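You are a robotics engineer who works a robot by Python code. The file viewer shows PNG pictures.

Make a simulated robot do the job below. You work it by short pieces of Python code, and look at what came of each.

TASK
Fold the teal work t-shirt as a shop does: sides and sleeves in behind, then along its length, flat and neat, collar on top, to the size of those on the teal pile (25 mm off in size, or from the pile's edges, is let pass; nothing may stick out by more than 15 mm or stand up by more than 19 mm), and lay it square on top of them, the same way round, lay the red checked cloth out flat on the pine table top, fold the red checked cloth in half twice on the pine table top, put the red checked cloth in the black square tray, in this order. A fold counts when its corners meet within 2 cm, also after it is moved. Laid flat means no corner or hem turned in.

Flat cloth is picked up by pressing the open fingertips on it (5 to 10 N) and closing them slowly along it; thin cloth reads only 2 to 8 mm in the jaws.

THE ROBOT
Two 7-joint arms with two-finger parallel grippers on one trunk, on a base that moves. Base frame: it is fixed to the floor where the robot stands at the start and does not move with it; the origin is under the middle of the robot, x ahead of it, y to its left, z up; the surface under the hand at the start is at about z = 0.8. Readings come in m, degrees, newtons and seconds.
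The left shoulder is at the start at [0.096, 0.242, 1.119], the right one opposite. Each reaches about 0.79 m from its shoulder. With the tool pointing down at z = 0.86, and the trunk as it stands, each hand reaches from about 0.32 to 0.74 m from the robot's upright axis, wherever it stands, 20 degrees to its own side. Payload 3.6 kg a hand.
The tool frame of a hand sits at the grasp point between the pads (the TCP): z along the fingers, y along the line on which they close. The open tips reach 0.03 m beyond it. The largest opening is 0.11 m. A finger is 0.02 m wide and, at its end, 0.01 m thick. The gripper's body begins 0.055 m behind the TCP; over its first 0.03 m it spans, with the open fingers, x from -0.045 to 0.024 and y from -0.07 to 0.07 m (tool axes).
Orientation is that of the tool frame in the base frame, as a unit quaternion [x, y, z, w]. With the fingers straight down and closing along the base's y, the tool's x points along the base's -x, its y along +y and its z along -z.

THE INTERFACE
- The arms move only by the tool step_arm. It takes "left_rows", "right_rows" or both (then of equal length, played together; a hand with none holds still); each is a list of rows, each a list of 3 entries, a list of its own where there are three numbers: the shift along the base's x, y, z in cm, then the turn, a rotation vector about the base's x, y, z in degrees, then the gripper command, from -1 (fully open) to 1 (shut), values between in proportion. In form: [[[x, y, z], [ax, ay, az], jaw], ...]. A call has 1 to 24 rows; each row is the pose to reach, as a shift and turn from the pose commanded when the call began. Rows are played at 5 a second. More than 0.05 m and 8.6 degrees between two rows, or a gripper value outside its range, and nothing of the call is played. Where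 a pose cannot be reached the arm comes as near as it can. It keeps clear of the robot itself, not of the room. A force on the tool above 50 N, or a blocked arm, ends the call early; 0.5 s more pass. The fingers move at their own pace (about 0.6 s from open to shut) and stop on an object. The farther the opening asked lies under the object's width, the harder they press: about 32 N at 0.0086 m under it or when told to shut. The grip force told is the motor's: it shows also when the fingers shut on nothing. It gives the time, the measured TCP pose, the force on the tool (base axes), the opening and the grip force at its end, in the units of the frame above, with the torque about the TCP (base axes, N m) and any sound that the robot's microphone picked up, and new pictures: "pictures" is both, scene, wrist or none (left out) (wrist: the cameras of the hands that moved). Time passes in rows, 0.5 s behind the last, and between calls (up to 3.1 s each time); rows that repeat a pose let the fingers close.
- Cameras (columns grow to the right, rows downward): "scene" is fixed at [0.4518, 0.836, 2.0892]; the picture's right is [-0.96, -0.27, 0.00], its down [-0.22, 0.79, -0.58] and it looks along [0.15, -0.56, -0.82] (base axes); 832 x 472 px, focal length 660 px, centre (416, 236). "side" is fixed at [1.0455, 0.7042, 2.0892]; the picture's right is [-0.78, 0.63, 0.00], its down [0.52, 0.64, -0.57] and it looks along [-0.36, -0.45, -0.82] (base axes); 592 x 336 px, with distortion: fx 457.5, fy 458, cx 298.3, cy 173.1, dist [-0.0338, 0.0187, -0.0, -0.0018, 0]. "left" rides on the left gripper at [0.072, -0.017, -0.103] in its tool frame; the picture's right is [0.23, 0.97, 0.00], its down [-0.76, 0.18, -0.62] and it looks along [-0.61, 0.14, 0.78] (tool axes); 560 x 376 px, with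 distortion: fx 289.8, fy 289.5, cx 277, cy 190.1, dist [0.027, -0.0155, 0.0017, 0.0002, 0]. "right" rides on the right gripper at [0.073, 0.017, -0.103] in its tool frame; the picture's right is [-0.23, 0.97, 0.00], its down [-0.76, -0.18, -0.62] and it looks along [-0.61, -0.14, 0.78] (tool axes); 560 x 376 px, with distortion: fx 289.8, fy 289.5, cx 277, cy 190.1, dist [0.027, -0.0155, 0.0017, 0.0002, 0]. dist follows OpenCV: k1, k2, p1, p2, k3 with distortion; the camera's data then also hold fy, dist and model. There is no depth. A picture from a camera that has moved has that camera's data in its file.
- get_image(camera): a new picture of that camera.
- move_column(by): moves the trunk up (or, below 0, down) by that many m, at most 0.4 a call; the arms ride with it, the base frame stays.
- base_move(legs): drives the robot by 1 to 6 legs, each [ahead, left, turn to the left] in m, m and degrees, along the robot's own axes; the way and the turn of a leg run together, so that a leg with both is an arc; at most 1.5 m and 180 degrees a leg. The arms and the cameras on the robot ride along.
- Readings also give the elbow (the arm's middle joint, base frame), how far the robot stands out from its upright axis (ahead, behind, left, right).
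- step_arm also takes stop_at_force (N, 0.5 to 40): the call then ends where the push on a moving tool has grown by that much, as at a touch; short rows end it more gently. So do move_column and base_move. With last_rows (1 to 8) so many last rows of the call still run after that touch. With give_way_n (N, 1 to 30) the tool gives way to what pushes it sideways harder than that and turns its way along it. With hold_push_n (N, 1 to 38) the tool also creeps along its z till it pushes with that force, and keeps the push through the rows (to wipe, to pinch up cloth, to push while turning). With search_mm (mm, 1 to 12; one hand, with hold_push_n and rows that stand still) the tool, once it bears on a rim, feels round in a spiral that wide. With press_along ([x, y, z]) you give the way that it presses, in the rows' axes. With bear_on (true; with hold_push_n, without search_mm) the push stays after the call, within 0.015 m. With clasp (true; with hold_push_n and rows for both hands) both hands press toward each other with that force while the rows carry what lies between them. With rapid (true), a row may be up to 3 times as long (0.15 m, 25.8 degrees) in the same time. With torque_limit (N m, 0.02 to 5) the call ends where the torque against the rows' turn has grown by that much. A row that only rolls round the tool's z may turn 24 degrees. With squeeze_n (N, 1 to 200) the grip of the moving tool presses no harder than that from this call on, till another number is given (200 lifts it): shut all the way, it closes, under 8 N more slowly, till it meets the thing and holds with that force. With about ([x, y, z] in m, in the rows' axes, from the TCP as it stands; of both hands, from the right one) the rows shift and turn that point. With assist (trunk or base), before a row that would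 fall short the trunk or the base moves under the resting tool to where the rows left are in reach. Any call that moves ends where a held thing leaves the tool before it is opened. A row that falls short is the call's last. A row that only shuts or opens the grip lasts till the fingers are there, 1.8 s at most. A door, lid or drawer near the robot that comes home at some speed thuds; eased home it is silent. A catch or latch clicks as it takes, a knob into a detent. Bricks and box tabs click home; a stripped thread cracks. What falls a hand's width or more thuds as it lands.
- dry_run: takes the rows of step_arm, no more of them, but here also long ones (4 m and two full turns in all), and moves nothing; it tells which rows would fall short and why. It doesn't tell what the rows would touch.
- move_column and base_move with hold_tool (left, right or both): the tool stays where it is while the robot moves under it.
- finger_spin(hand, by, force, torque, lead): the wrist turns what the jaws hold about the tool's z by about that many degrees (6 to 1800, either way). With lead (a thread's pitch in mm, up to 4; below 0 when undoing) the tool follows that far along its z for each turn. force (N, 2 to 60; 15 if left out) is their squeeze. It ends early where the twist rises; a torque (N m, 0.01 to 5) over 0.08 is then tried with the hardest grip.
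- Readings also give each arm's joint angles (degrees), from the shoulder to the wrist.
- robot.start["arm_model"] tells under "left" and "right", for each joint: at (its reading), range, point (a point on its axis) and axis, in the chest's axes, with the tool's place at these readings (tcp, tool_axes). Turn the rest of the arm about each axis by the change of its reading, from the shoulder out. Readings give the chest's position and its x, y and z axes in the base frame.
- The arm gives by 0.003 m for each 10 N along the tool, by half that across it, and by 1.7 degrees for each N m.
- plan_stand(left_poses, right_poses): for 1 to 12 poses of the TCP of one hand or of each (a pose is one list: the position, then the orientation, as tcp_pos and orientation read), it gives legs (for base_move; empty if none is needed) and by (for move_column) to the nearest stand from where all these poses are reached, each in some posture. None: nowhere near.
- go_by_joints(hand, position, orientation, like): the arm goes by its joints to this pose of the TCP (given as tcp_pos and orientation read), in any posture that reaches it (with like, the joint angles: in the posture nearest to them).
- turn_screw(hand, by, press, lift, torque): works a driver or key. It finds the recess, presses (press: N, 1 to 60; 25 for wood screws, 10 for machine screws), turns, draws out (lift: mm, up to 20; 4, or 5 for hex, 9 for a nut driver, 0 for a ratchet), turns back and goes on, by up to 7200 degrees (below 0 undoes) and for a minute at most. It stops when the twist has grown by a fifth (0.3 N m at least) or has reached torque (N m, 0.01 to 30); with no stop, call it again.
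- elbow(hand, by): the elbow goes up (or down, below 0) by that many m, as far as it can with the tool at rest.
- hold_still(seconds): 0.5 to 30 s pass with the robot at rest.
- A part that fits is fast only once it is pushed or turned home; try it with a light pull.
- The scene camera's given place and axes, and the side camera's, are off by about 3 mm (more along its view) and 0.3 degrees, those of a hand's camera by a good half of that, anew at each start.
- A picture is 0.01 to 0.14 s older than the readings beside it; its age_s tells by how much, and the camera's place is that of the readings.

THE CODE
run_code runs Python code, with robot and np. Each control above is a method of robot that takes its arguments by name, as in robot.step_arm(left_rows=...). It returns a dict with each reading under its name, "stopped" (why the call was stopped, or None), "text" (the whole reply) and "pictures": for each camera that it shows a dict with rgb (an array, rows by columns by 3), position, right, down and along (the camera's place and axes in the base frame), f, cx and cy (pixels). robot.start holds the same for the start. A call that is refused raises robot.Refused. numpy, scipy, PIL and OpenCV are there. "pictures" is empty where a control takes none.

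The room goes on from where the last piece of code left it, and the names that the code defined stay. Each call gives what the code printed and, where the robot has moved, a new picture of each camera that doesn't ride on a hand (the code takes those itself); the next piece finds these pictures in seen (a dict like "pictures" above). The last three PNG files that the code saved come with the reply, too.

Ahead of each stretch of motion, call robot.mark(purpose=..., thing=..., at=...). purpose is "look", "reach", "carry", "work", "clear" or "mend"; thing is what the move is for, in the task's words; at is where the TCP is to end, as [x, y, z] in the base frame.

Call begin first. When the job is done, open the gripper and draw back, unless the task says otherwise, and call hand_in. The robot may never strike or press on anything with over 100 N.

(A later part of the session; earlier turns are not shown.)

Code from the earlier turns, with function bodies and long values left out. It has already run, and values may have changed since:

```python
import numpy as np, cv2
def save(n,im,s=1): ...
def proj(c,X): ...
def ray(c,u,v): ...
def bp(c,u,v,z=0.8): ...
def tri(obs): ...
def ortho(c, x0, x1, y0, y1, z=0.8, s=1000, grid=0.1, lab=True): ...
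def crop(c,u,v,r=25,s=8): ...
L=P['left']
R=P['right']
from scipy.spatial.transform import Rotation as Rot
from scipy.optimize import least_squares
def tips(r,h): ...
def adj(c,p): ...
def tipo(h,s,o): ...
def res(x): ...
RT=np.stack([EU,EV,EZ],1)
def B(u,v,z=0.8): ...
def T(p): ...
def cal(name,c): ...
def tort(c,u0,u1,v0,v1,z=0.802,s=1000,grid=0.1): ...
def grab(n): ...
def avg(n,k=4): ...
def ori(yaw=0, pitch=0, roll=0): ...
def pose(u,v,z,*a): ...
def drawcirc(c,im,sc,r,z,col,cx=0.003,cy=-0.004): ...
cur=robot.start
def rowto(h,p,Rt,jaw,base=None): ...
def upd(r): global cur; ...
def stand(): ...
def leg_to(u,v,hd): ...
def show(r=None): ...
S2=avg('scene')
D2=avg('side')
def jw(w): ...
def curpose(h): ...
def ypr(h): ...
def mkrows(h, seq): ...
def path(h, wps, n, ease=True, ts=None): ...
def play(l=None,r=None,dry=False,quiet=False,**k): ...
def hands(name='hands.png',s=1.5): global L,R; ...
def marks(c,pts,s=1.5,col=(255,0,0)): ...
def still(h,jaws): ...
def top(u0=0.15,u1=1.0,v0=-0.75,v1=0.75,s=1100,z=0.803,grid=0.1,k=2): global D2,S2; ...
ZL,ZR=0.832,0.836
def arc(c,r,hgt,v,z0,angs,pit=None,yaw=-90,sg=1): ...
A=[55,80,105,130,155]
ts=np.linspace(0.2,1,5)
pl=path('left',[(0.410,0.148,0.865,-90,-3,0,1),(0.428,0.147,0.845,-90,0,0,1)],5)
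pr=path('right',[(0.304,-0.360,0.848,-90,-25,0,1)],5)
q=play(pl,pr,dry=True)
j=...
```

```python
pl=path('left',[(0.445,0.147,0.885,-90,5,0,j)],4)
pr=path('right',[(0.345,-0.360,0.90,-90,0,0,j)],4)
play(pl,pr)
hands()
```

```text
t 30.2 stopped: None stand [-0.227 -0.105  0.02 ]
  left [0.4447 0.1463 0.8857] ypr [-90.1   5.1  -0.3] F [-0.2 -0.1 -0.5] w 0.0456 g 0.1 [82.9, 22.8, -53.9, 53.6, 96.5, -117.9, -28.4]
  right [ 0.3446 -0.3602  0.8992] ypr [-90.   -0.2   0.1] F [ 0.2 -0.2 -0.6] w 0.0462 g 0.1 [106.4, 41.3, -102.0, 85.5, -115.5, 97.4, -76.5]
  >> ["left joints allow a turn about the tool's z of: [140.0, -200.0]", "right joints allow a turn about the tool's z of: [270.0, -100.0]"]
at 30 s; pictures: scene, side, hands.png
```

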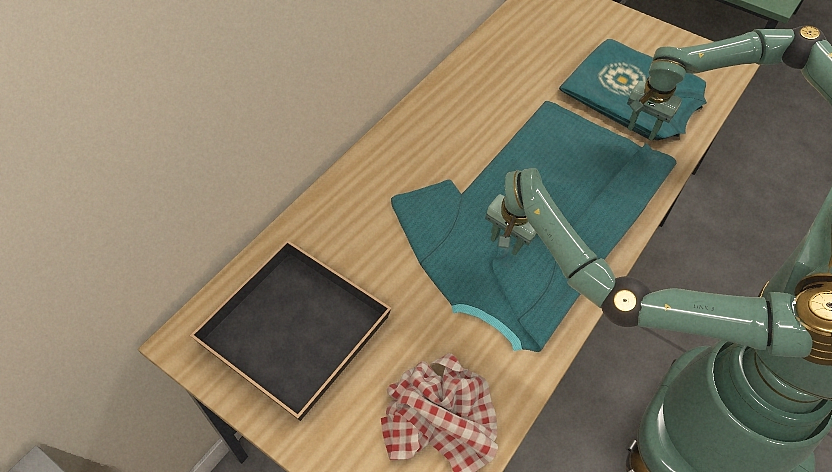

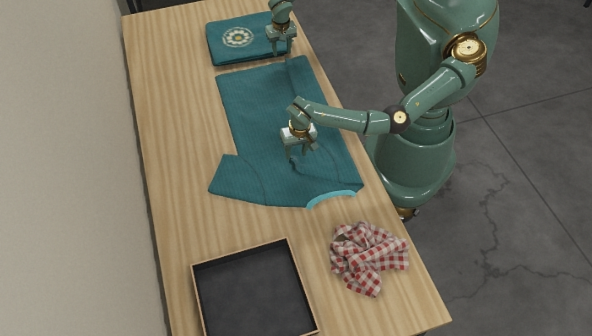

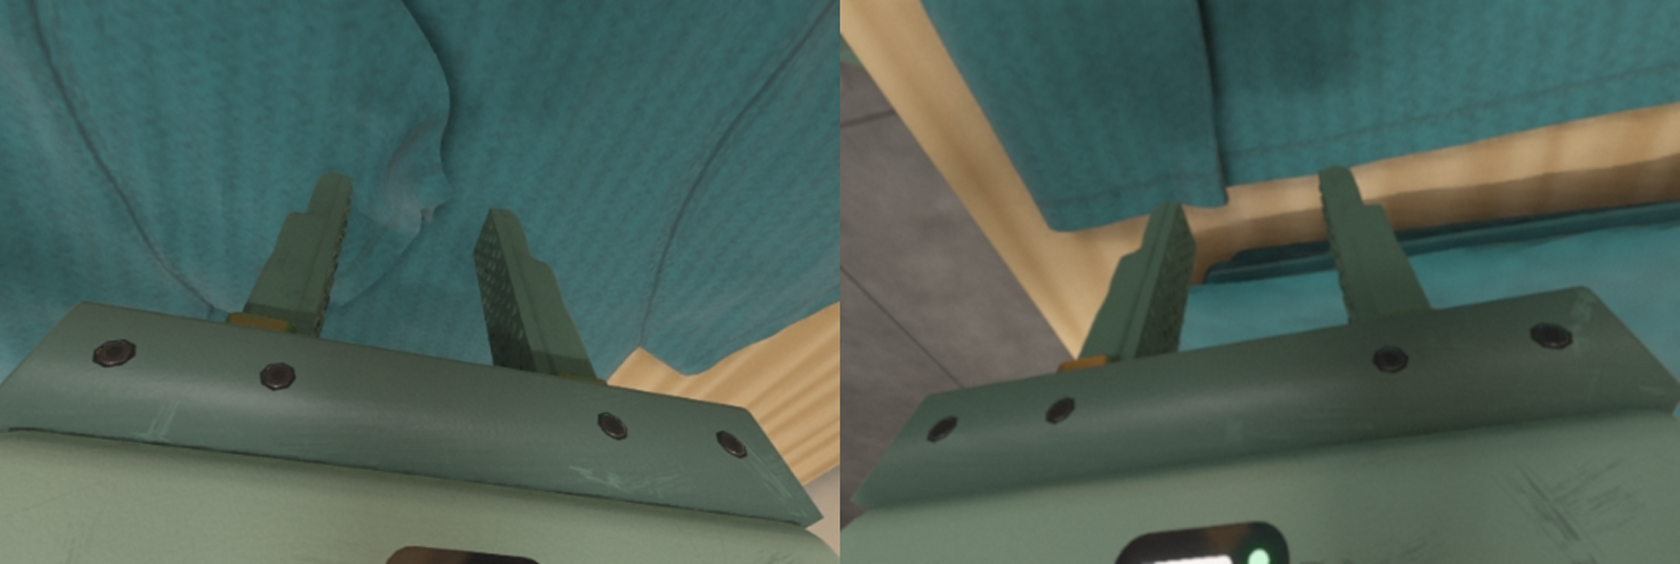

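```python
S2=avg('scene');D2=avg('side')
X,e=tri([(S2,765,290),(D2,402,78)]);print(T(X)-[*stand()[:2],0],e)
def prof(c,sc,box):
    im=cv2.resize(np.clip(c['rgb']*1.4,0,255).astype(np.uint8),None,fx=sc,fy=sc,interpolation=cv2.INTER_CUBIC)
    x,y,_=cur['robot x, y, heading']
    for r,z,col in((0.15,0.8,(255,255,0)),(0.12,0.8,(255,0,0))): drawcirc(c,im,sc,r,z,col,x,y)
    return im[int(box[1]*sc):int(box[3]*sc),int(box[0]*sc):int(box[2]*sc)]
save('c.png',np.hstack([prof(S2,3,(640,150,832,450)),prof(D2,6,(350,0,520,150))]))
save('c2.png',np.hstack([cv2.resize(L['rgb'][0:230,150:400],None,fx=4,fy=4,interpolation=cv2.INTER_CUBIC)]))
AM=robot.start['arm_model']
def fk(h,q):
    m=AM[h];Rm=np.eye(3);t=np.zeros(3);pts=[]
    for i in range(7):
        a=np.array(m['axis'][i]);p=np.array(m['point'][i]);pts.append(Rm@p+t)
        Ri=Rot.from_rotvec(a/np.linalg.norm(a)*np.radians(q[i]-m['at'][i])).as_matrix()
        t=t+Rm@(p-Ri@p);Rm=Rm@Ri
    return Rm@np.array(m['tcp'])+t,Rm@np.array(m['tool_axes']).T,pts
def chest(u,v,hd,dz=0):
    Rz=Rot.from_euler('z',hd,degrees=True).as_matrix()
    return np.array([u,v,0])+Rz@np.array([0.0738,0.0038,1.1225+dz]),Rz@np.array(robot.start['chest axes']).T
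for h in('left','right'):
    p,Rm,pts=fk(h,cur[h+'_joint angles']);c0,Rc=chest(*stand());print(c0+Rc@p,T(cur[h+'_tcp_pos']),c0+Rc@pts[3],T(cur[h+'_elbow']))
def ik(h,st_,p,a,q0=None,dz=0):
    c0,Rc=chest(*st_,dz);pt=Rc.T@(np.array(p)-c0);Rt=Rc.T@RT.T@ori(*a).as_matrix()
    q0=np.array(cur[h+'_joint angles'] if q0 is None else q0,float);rg=np.array(AM[h]['range'])
    def f(q):
        pp,Rm,_=fk(h,q);return np.r_[(pp-pt)*1000,np.degrees(Rot.from_matrix(Rm@Rt.T).as_rotvec())*3,(q-q0)*0.01]
    s=least_squares(f,np.clip(q0,rg[:,0]+4,rg[:,1]-4),bounds=(rg[:,0]+3,rg[:,1]-3));r=f(s.x)
    return s.x,np.linalg.norm(r[:3]),np.linalg.norm(r[3:6])/3
def chk(h,st_,seq,dz=0):
    q=None
    for p,a in seq:
        q,e1,e2=ik(h,st_,p,a,q,dz);print('  ',h,p,a,q.round(0),round(e1,1),round(e2,1))
for st_ in[(0.0,-0.17,-15),(0.005,-0.19,-16)]:
    print(st_)
    chk('left',st_,[((0.721,0.14,0.832),(-90,0,0)),((0.522,0.14,1.0),(-90,0,0)),((0.345,0.14,0.85),(-90,0,0)),((0.345,0.14,0.85),(-90,-12,0))])
    chk('right',st_,[((0.591,-0.362,0.836),(-90,0,0)),((0.44,-0.362,0.85),(-90,22,0))])
```

```text
[ 0.15104507 -0.00752487  0.82854109] [array([-0. ,  0.1]), array([ 0., -0.])]
[0.44310837 0.15498099 0.88561176] [0.44473364 0.14625575 0.8857    ] [0.15189642 0.24020997 1.03687632] [0.15375008 0.23273659 1.037     ]
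[ 0.3450224  -0.35142956  0.89846556] [ 0.34461755 -0.36015418  0.8992    ] [ 0.11929144 -0.52697919  1.13117614] [ 0.11756749 -0.53428298  1.132     ]
(0.0, -0.17, -15)
   left (0.721, 0.14, 0.832) (-90, 0, 0) [  78.   40.  -49.   40.   95. -111.  -46.] 0.0 0.0
   left (0.522, 0.14, 1.0) (-90, 0, 0) [  88.   81.  -60.  111.  142. -133.    4.] 0.0 0.0
   left (0.345, 0.14, 0.85) (-90, 0, 0) [ 87. 105. -99. 141. 105. -88. -12.] 12.8 4.6
   left (0.345, 0.14, 0.85) (-90, -12, 0) [ 86. 100. -96. 139. 115. -97.  -7.] 0.0 0.0
   right (0.591, -0.362, 0.836) (-90, 0, 0) [  97.    1. -101.   47. -114.   93.  -87.] 0.0 0.0
   right (0.44, -0.362, 0.85) (-90, 22, 0) [  92.   31.  -96.  118. -153.   93.  -41.] 0.0 0.0
(0.005, -0.19, -16)
   left (0.721, 0.14, 0.832) (-90, 0, 0) [  76.   44.  -48.   43.   97. -111.  -46.] 0.0 0.0
   left (0.522, 0.14, 1.0) (-90, 0, 0) [  80.   86.  -53.  112.  142. -131.   -0.] 0.0 0.0
   left (0.345, 0.14, 0.85) (-90, 0, 0) [ 84. 111. -97. 141. 103. -84. -19.] 11.2 4.0
   left (0.345, 0.14, 0.85) (-90, -12, 0) [ 82. 106. -93. 139. 114. -94. -13.] 0.0 0.0
   right (0.591, -0.362, 0.836) (-90, 0, 0) [  97.   -3. -101.   46. -115.   94.  -86.] 0.0 0.0
   right (0.44, -0.362, 0.85) (-90, 22, 0) [  92.   27.  -97.  117. -154.   95.  -39.] 0.0 0.0
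at 30 s; pictures: c.png, c2.png
```

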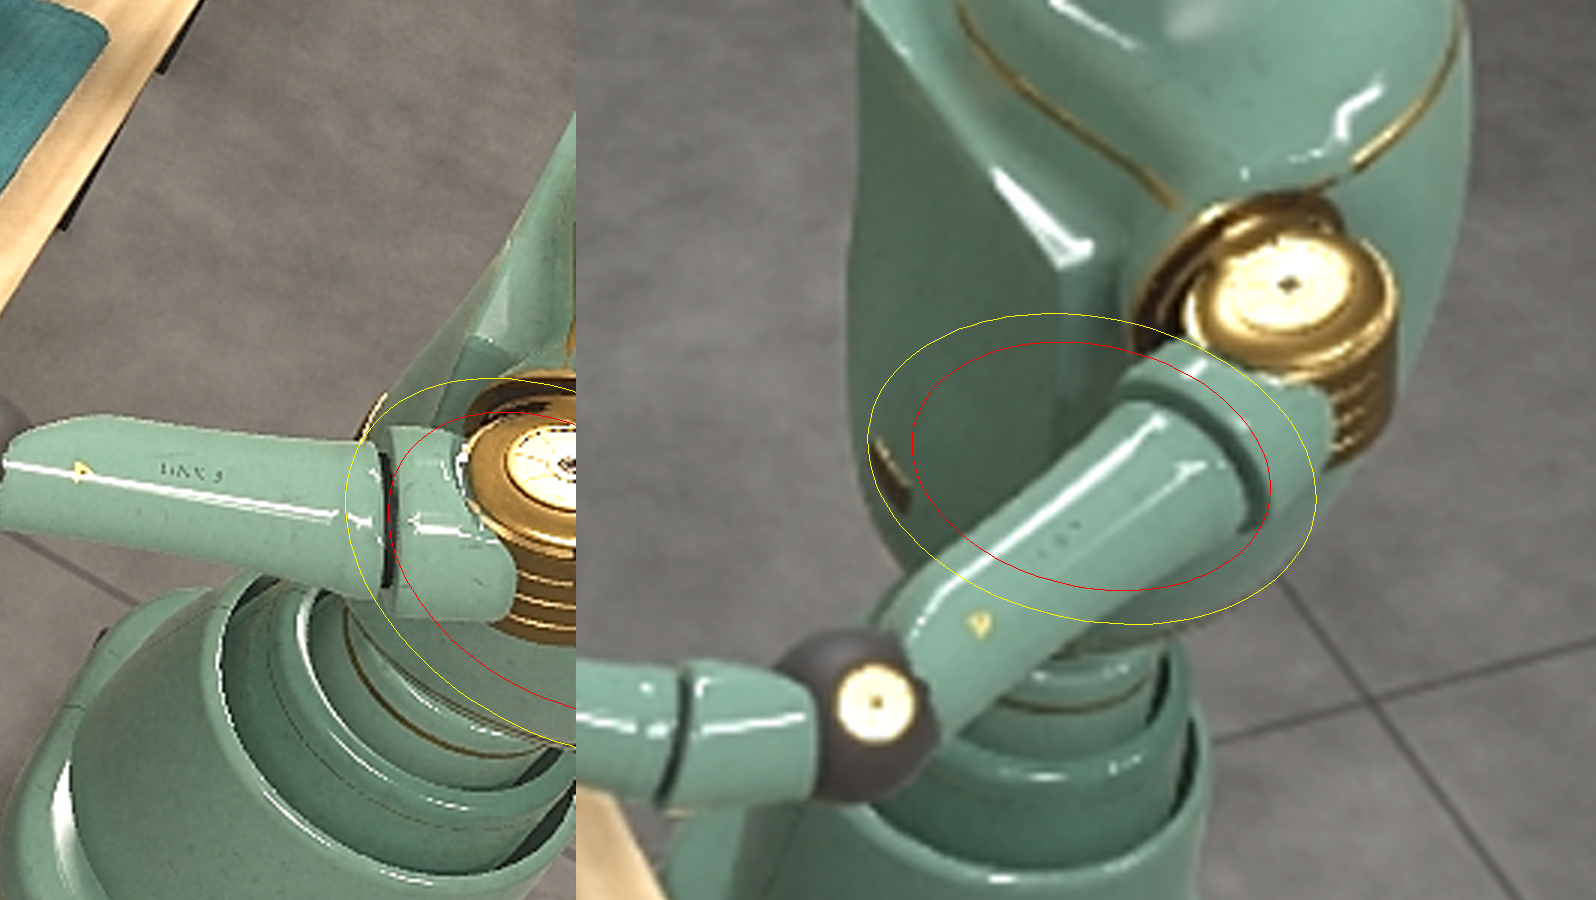

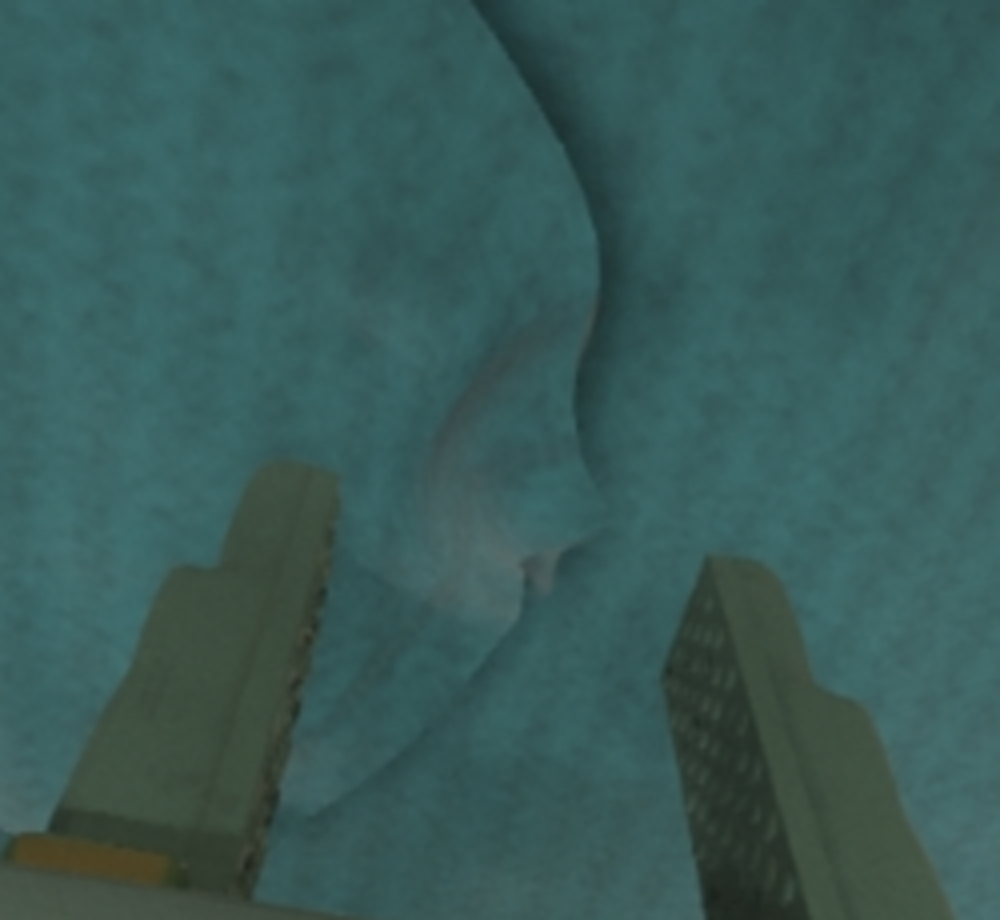

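```python
def chest(u,v,hd,dz=0):
    Rz=Rot.from_euler('z',hd,degrees=True).as_matrix()
    return np.array([u,v,0])+Rz@np.array([0.074,0.0,1.1225+dz]),Rz@np.array(robot.start['chest axes']).T
def drive(u,v,hd,**k):
    q=robot.base_move(legs=[leg_to(u,v,hd)],**k);m=dict(cur);m.update(q);upd(m);show();return q
robot.mark(purpose='reach',thing='teal work t-shirt, far sleeve and hem corner',at=B(0.721,0.14,0.835).tolist())
drive(-0.008,-0.16,-15,hold_tool='both')
pl=path('left',[(0.60,0.143,0.90,-90,0,0,j),(0.721,0.143,0.865,-90,0,0,j)],9)
pr=path('right',[(0.50,-0.362,0.90,-90,0,0,j),(0.591,-0.362,0.868,-90,0,0,j)],9)
q=play(pl,pr,dry=True)
if 'every row' in q['text']:
    play(pl,pr)
hands()
save('o1.png',np.hstack([tort(L,0.58,0.85,-0.02,0.30,s=2500,grid=0.05),tort(R,0.45,0.72,-0.52,-0.2,s=2500,grid=0.05)]))
```

```text
t 35.3 stopped: None stand [-9.000e-03 -1.640e-01 -1.518e+01]
  left [0.4463 0.1456 0.8862] ypr [-90.3   5.1   0.3] F [-0.1 -0.1 -0.2] w 0.0456 g 0.1 [49.0, 97.6, -49.7, 130.7, 107.6, -87.3, -12.5]
  right [ 0.3441 -0.3609  0.8997] ypr [-89.9  -0.2  -0. ] F [ 0.   0.5 -0.7] w 0.0462 g 0.0 [104.8, 32.1, -98.5, 124.0, -122.7, 99.7, -44.3]
every row is in reach
t 37.7 stopped: None stand [-9.000e-03 -1.640e-01 -1.518e+01]
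  left [0.7205 0.1425 0.8653] ypr [-90.2  -0.4   0. ] F [-0.2  0.2 -0.1] w 0.0456 g 0.1 [81.4, 38.0, -43.7, 36.9, 93.4, -117.6, -44.7]
  right [ 0.591  -0.3619  0.8678] ypr [-90.    0.    0.3] F [ 0.   0.2 -0.1] w 0.0462 g 0.0 [100.4, -0.9, -102.1, 43.2, -111.4, 96.3, -91.0]
  >> ["left joints allow a turn about the tool's z of: [120.0, -210.0]", "right joints allow a turn about the tool's z of: [270.0, -80.0]"]
Traceback (most recent call last):
  File "code19", line 15, in <module>
    save('o1.png',np.hstack([tort(L,0.58,0.85,-0.02,0.30,s=2500,grid=0.05),tort(R,0.45,0.72,-0.52,-0.2,s=2500,grid=0.05)]))
                  ~~~~~~~~~^^^^^^^^^^^^^^^^^^^^^^^^^^^^^^^^^^^^^^^^^^^^^^^^^^^^^^^^^^^^^^^^^^^^^^^^^^^^^^^^^^^^^^^^^^^^^^^
ValueError: all the input array dimensions except for the concatenation axis must match exactly, but along dimension 0, the array at index 0 has size 675 and the array at index 1 has size 674
at 38 s; pictures: scene, side, hands.png
```

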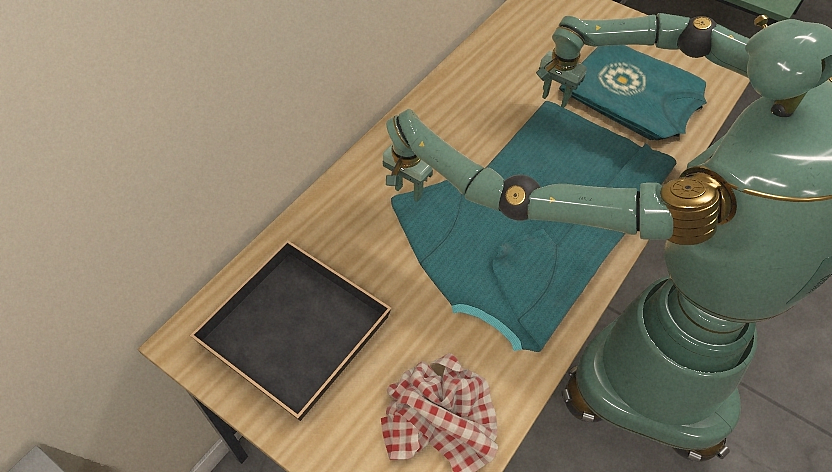

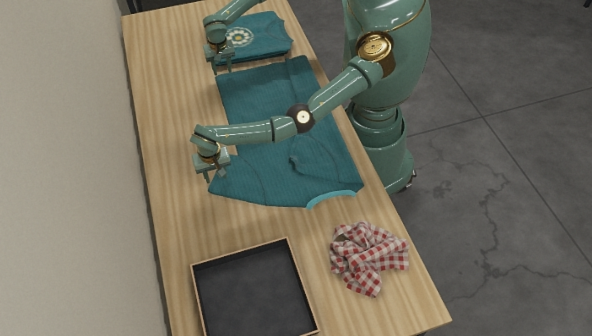

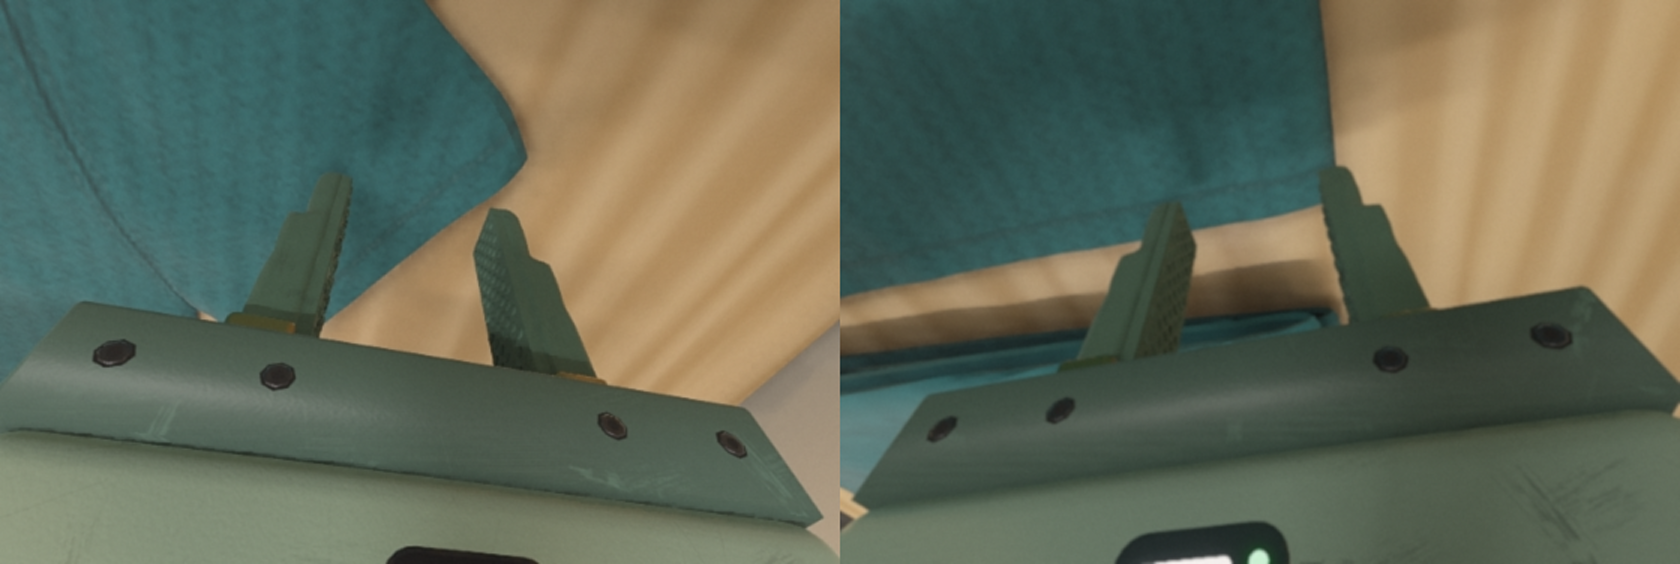

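```python
def two(cl,cr,r=0.13,s=2500,z=0.803,name='o1.png'):
    a=tort(L,cl[0]-r,cl[0]+r,cl[1]-r,cl[1]+r,s=s,grid=0.05,z=z);b=tort(R,cr[0]-r,cr[0]+r,cr[1]-r,cr[1]+r,s=s,grid=0.05,z=z)
    n=min(len(a),len(b));save(name,np.hstack([a[:n],b[:n]]))
two((0.70,0.14),(0.58,-0.36))
print(T(bp(L,527/1.5,158/1.5,0.803)),T(bp(R,(1335-840)/1.5,203/1.5,0.803)))
```

```text
[0.76246221 0.15901589 0.803     ] [ 0.62127364 -0.38381491  0.803     ]
at 38 s; pictures: o1.png
```

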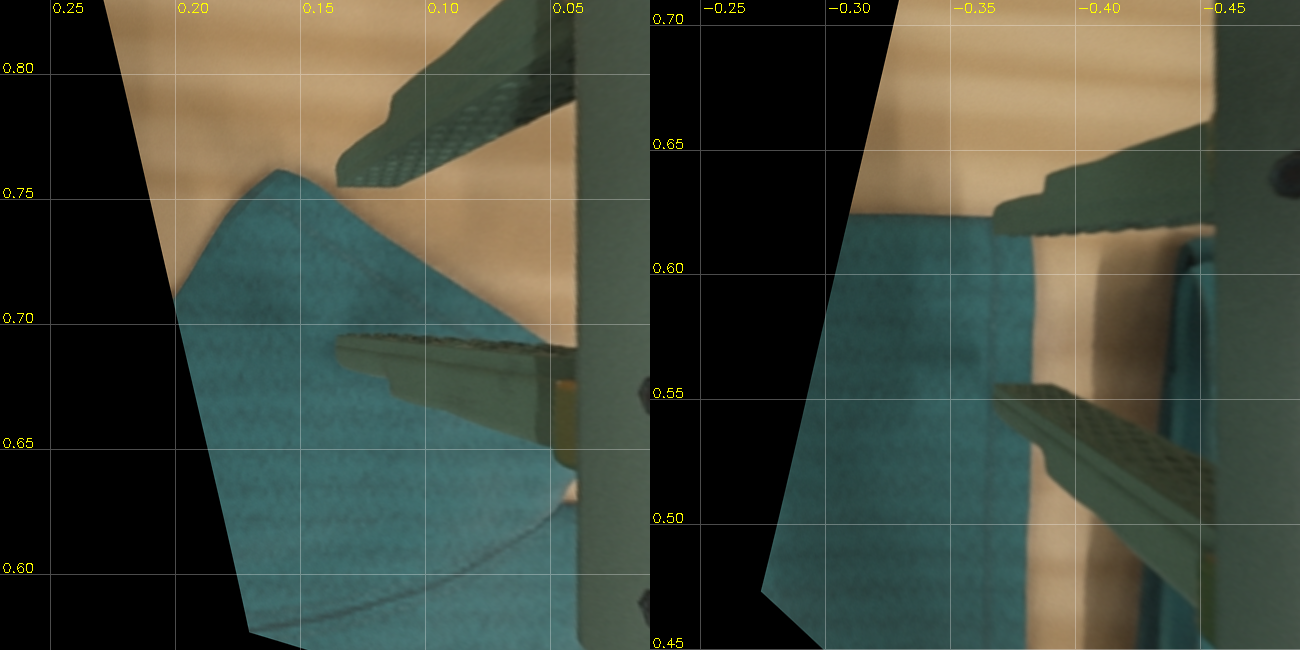

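```python
j=jw(0.042)
pl=path('left',[(0.725,0.152,0.838,-90,0,0,j)],3)
pr=path('right',[(0.593,-0.365,0.841,-90,0,0,j)],3)
q=play(pl,pr,dry=True)
if 'every row' in q['text']:
    play(pl,pr,quiet=True)
    play(still('left',[j]*4),still('right',[j]*4),hold_push_n=7)
```

```text
every row is in reach
  >> ["left joints allow a turn about the tool's z of: [120.0, -220.0]", "right joints allow a turn about the tool's z of: [270.0, -80.0]"]
t 41.7 stopped: None stand [-9.000e-03 -1.640e-01 -1.518e+01]
  left [0.7253 0.1533 0.8355] ypr [-89.7   0.3  -0. ] F [0.6 0.  6.9] w 0.0426 g 0.0 [81.8, 35.2, -44.3, 27.2, 87.7, -108.3, -54.2]
  right [ 0.5929 -0.3656  0.8351] ypr [-90.1  -0.3  -0.1] F [0.1 0.4 7.9] w 0.04 g 0.2 [96.5, -3.4, -102.9, 36.9, -111.4, 93.7, -93.2]
  >> ["left joints allow a turn about the tool's z of: [120.0, -220.0]", "right joints allow a turn about the tool's z of: [270.0, -80.0]"]
at 42 s; pictures: scene, side
```

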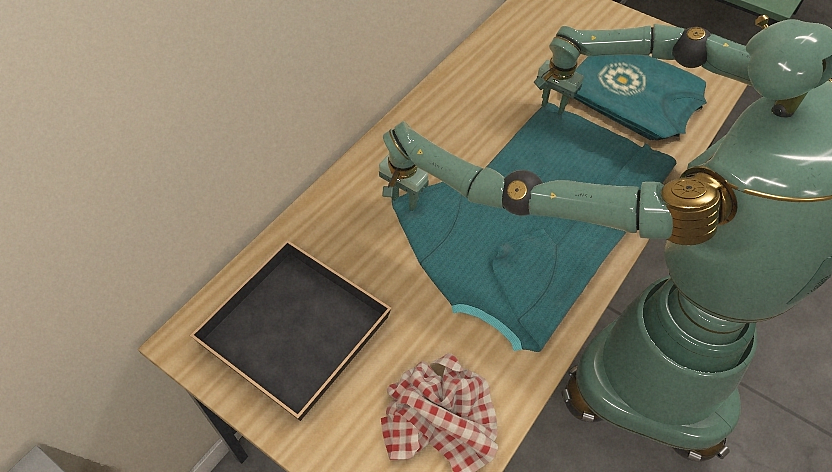

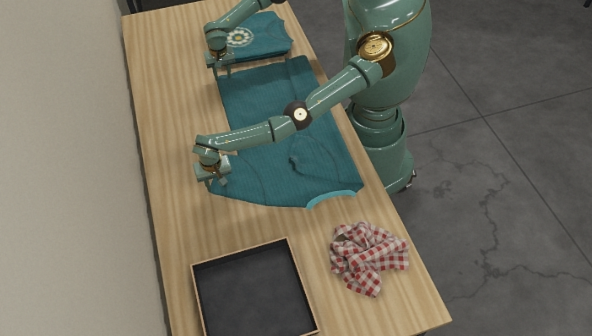

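```python
cl=[jw(w) for w in(0.034,0.027,0.020,0.013)]+[1,1]
q=play(still('left',cl),still('right',cl),hold_push_n=7)
hands();top(0.15,0.85,-0.55,0.45,s=1600,grid=0.05)
```

```text
t 48.4 stopped: None stand [-9.000e-03 -1.640e-01 -1.518e+01]
  left [0.725  0.1527 0.8355] ypr [-89.8   0.5   0.1] F [-0.8  0.   6.7] w 0.005 g 5.6 [81.3, 35.7, -44.2, 28.7, 87.9, -108.6, -53.5]
  right [ 0.5931 -0.3652  0.8352] ypr [-89.9  -0.1  -0.2] F [-0.3  0.3  7. ] w 0.0042 g 32.2 [96.6, -3.4, -102.9, 37.1, -111.4, 93.6, -93.0]
  >> ["left joints allow a turn about the tool's z of: [110.0, -220.0]", "right joints allow a turn about the tool's z of: [270.0, -80.0]"]
at 48 s; pictures: scene, side, hands.png, o1.png, o2.png
```

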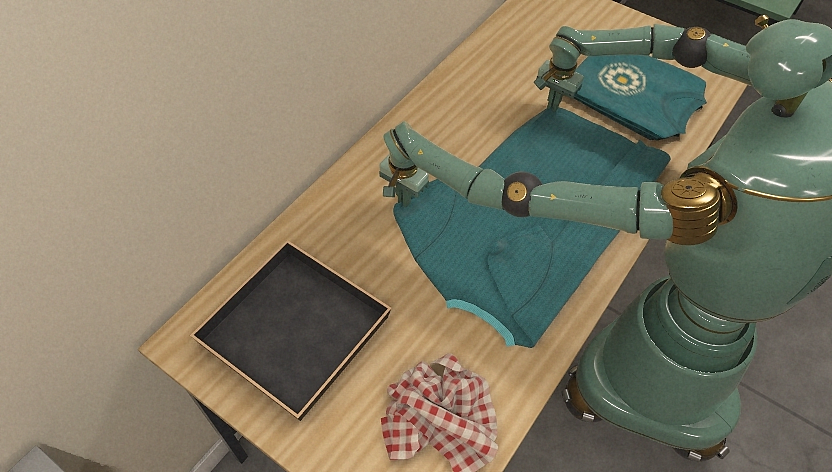

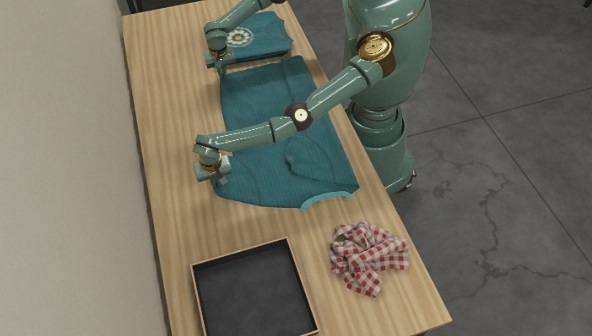

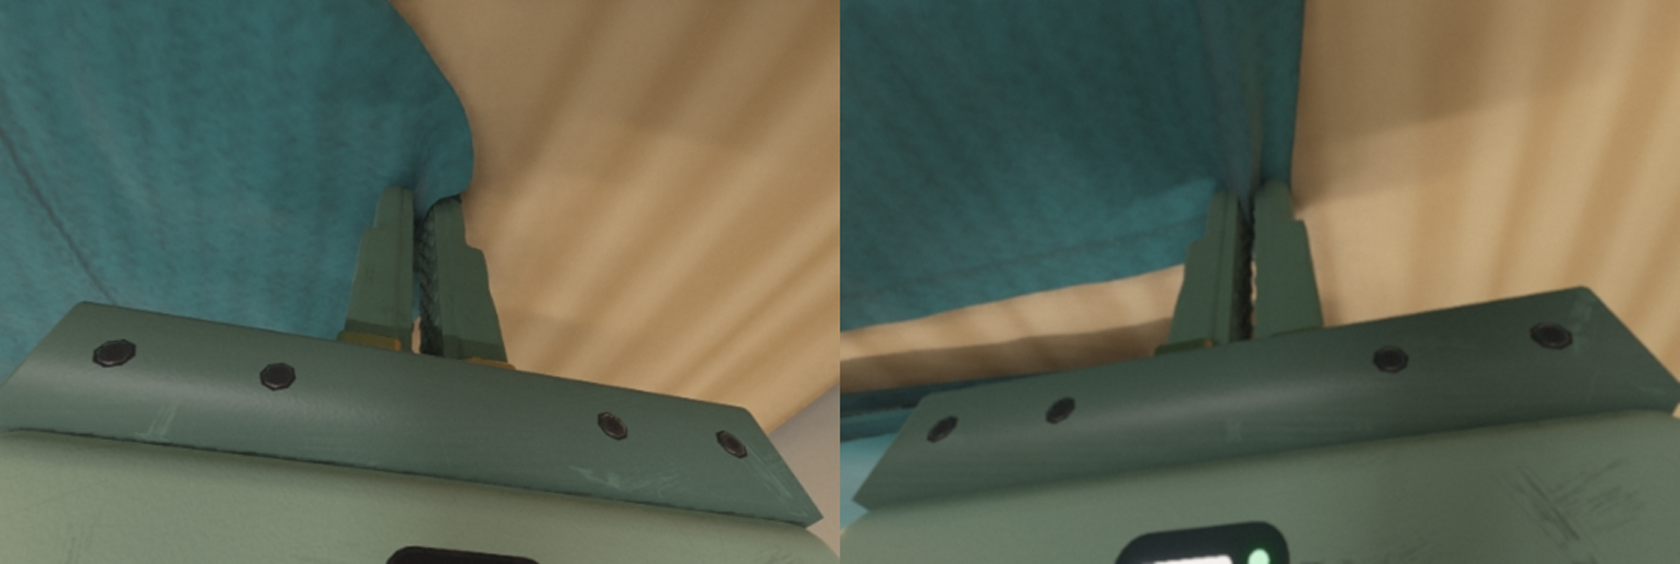

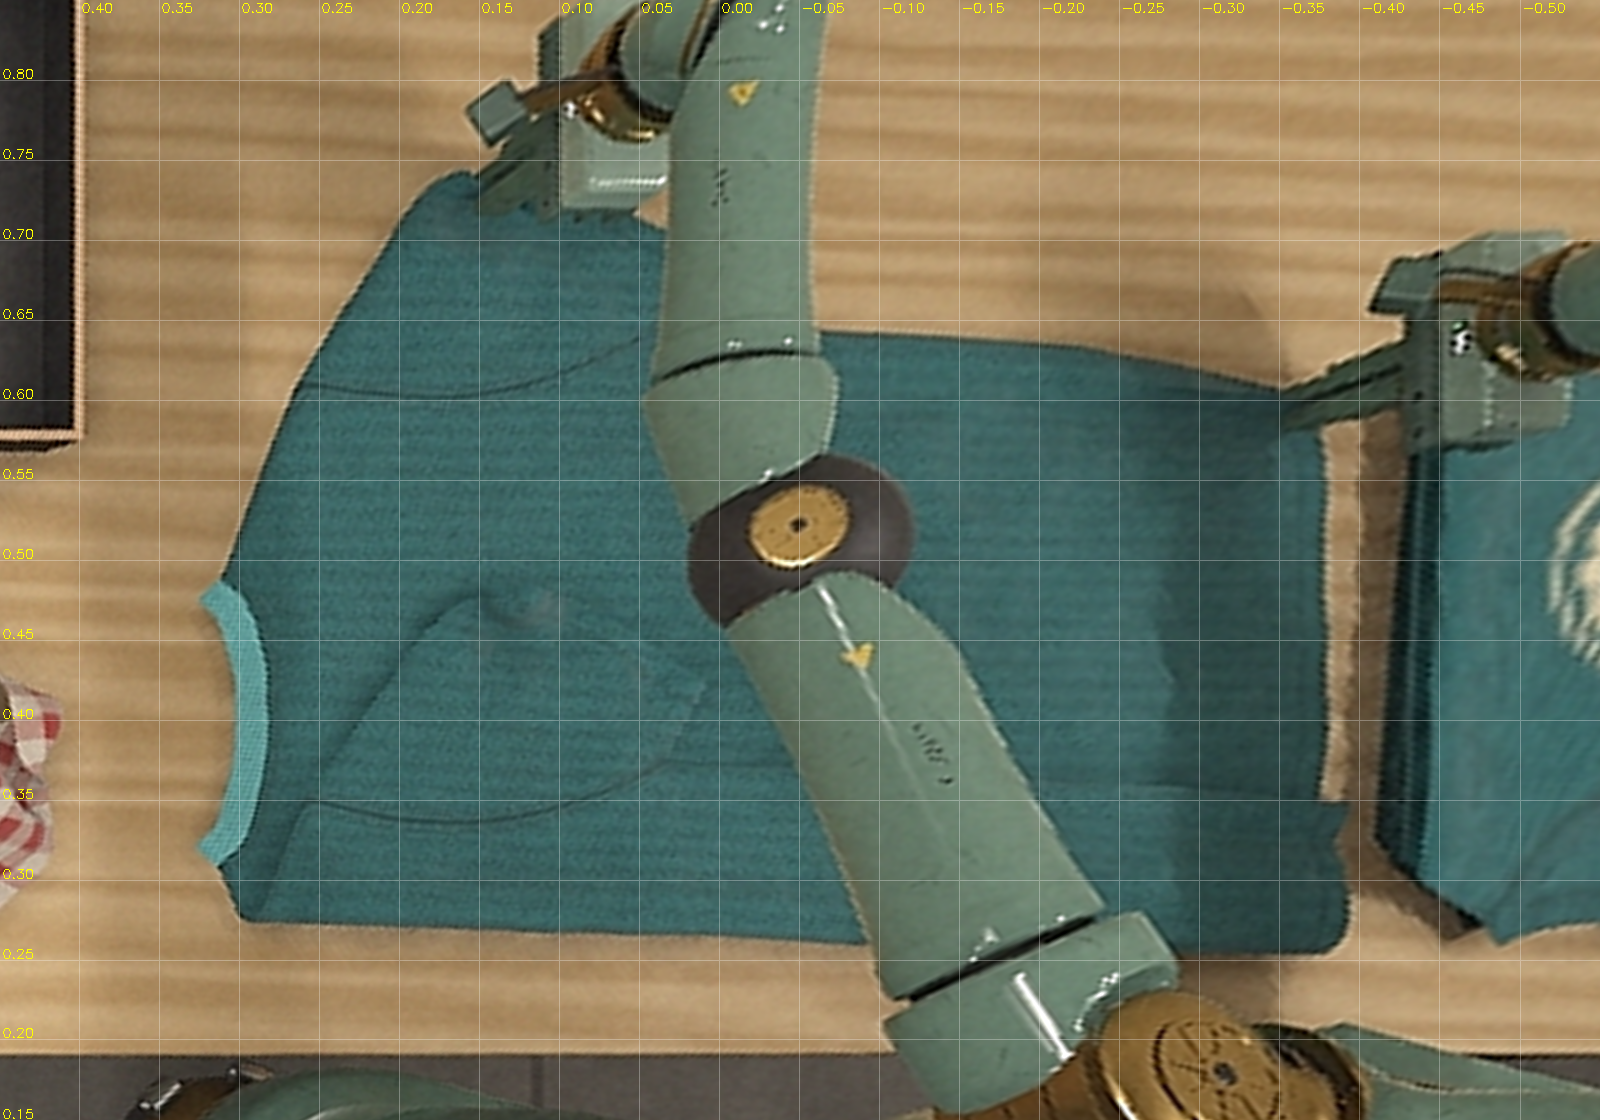

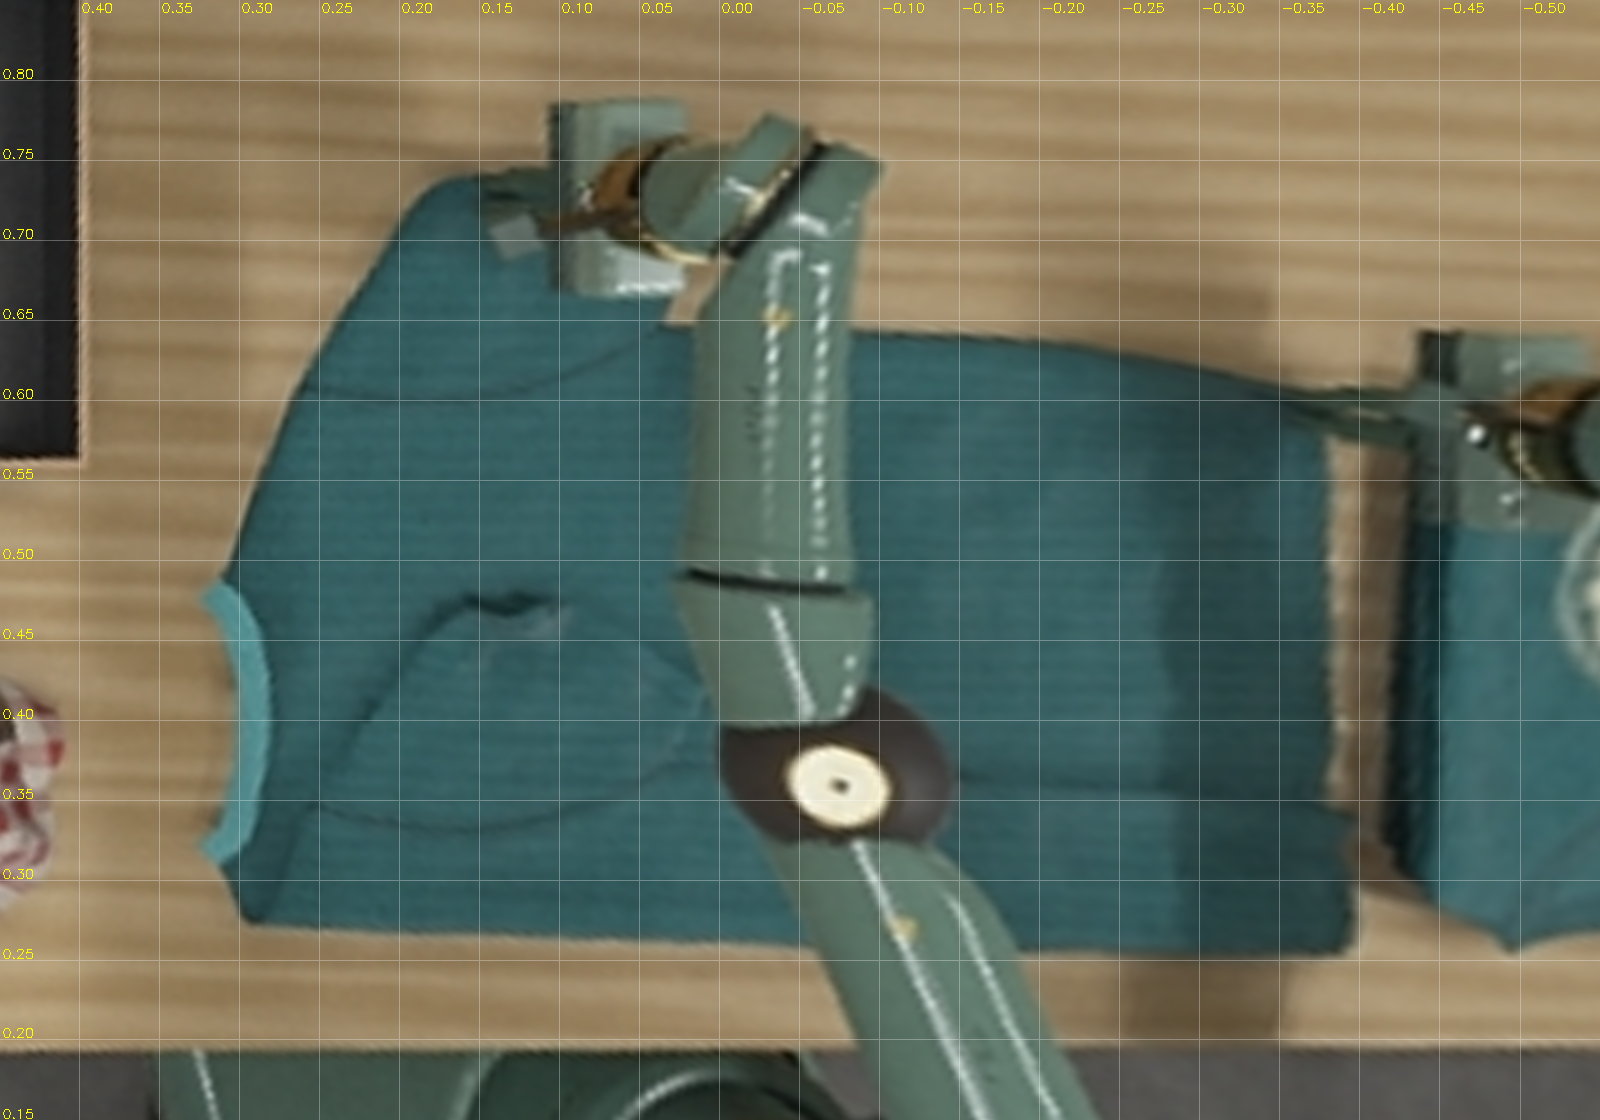

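```python
robot.mark(purpose='work',thing='teal work t-shirt, fold the far side in',at=B(0.365,0.15,0.85).tolist())
def tp(u,v,h,z0,yaw=-90,p=0,jaw=1,ro=0):
    d=T(ori(yaw,p,ro).apply([0,0,1]));t=np.array([u,v,z0-0.03+h])-0.03*d
    return (*t,yaw,p,ro,jaw)
ts=[0.25,0.5,0.75,1]
pl=path('left',[tp(0.665,0.152,0.09,.837),tp(0.555,0.151,0.16,.837),tp(0.475,0.15,0.118,.837,p=-2),tp(0.412,0.149,0.06,.837,p=-6)],16,ts=ts)
pr=path('right',[tp(0.572,-0.365,0.035,.837,p=5),tp(0.535,-0.365,0.058,.837,p=12),tp(0.505,-0.365,0.052,.837,p=18),tp(0.484,-0.365,0.036,.837,p=22)],16,ts=ts)
q=play(pl,pr,dry=True)
if 'every row' in q['text']:
    play(pl,pr)
hands();top(0.15,0.85,-0.55,0.45,s=1600,grid=0.05)
```

```text
every row is in reach
t 52.2 stopped: None stand [-9.000e-03 -1.640e-01 -1.518e+01]
  left [0.4148 0.1493 0.8928] ypr [-90.2  -5.9  -0.3] F [ 0.1  0.3 -0.1] w 0.0049 g 5.3 [59.0, 97.0, -57.6, 129.5, 122.1, -99.2, -10.8]
  right [ 0.4737 -0.3654  0.8678] ypr [-90.1  22.    0.1] F [0.1 0.1 0.3] w 0.0041 g 32.0 [102.2, 27.3, -103.9, 109.2, -139.8, 82.1, -40.1]
  >> ["left joints allow a turn about the tool's z of: [160.0, -180.0]", "right joints allow a turn about the tool's z of: [230.0, -160.0]"]
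at 53 s; pictures: scene, side, hands.png, o1.png, o2.png
```

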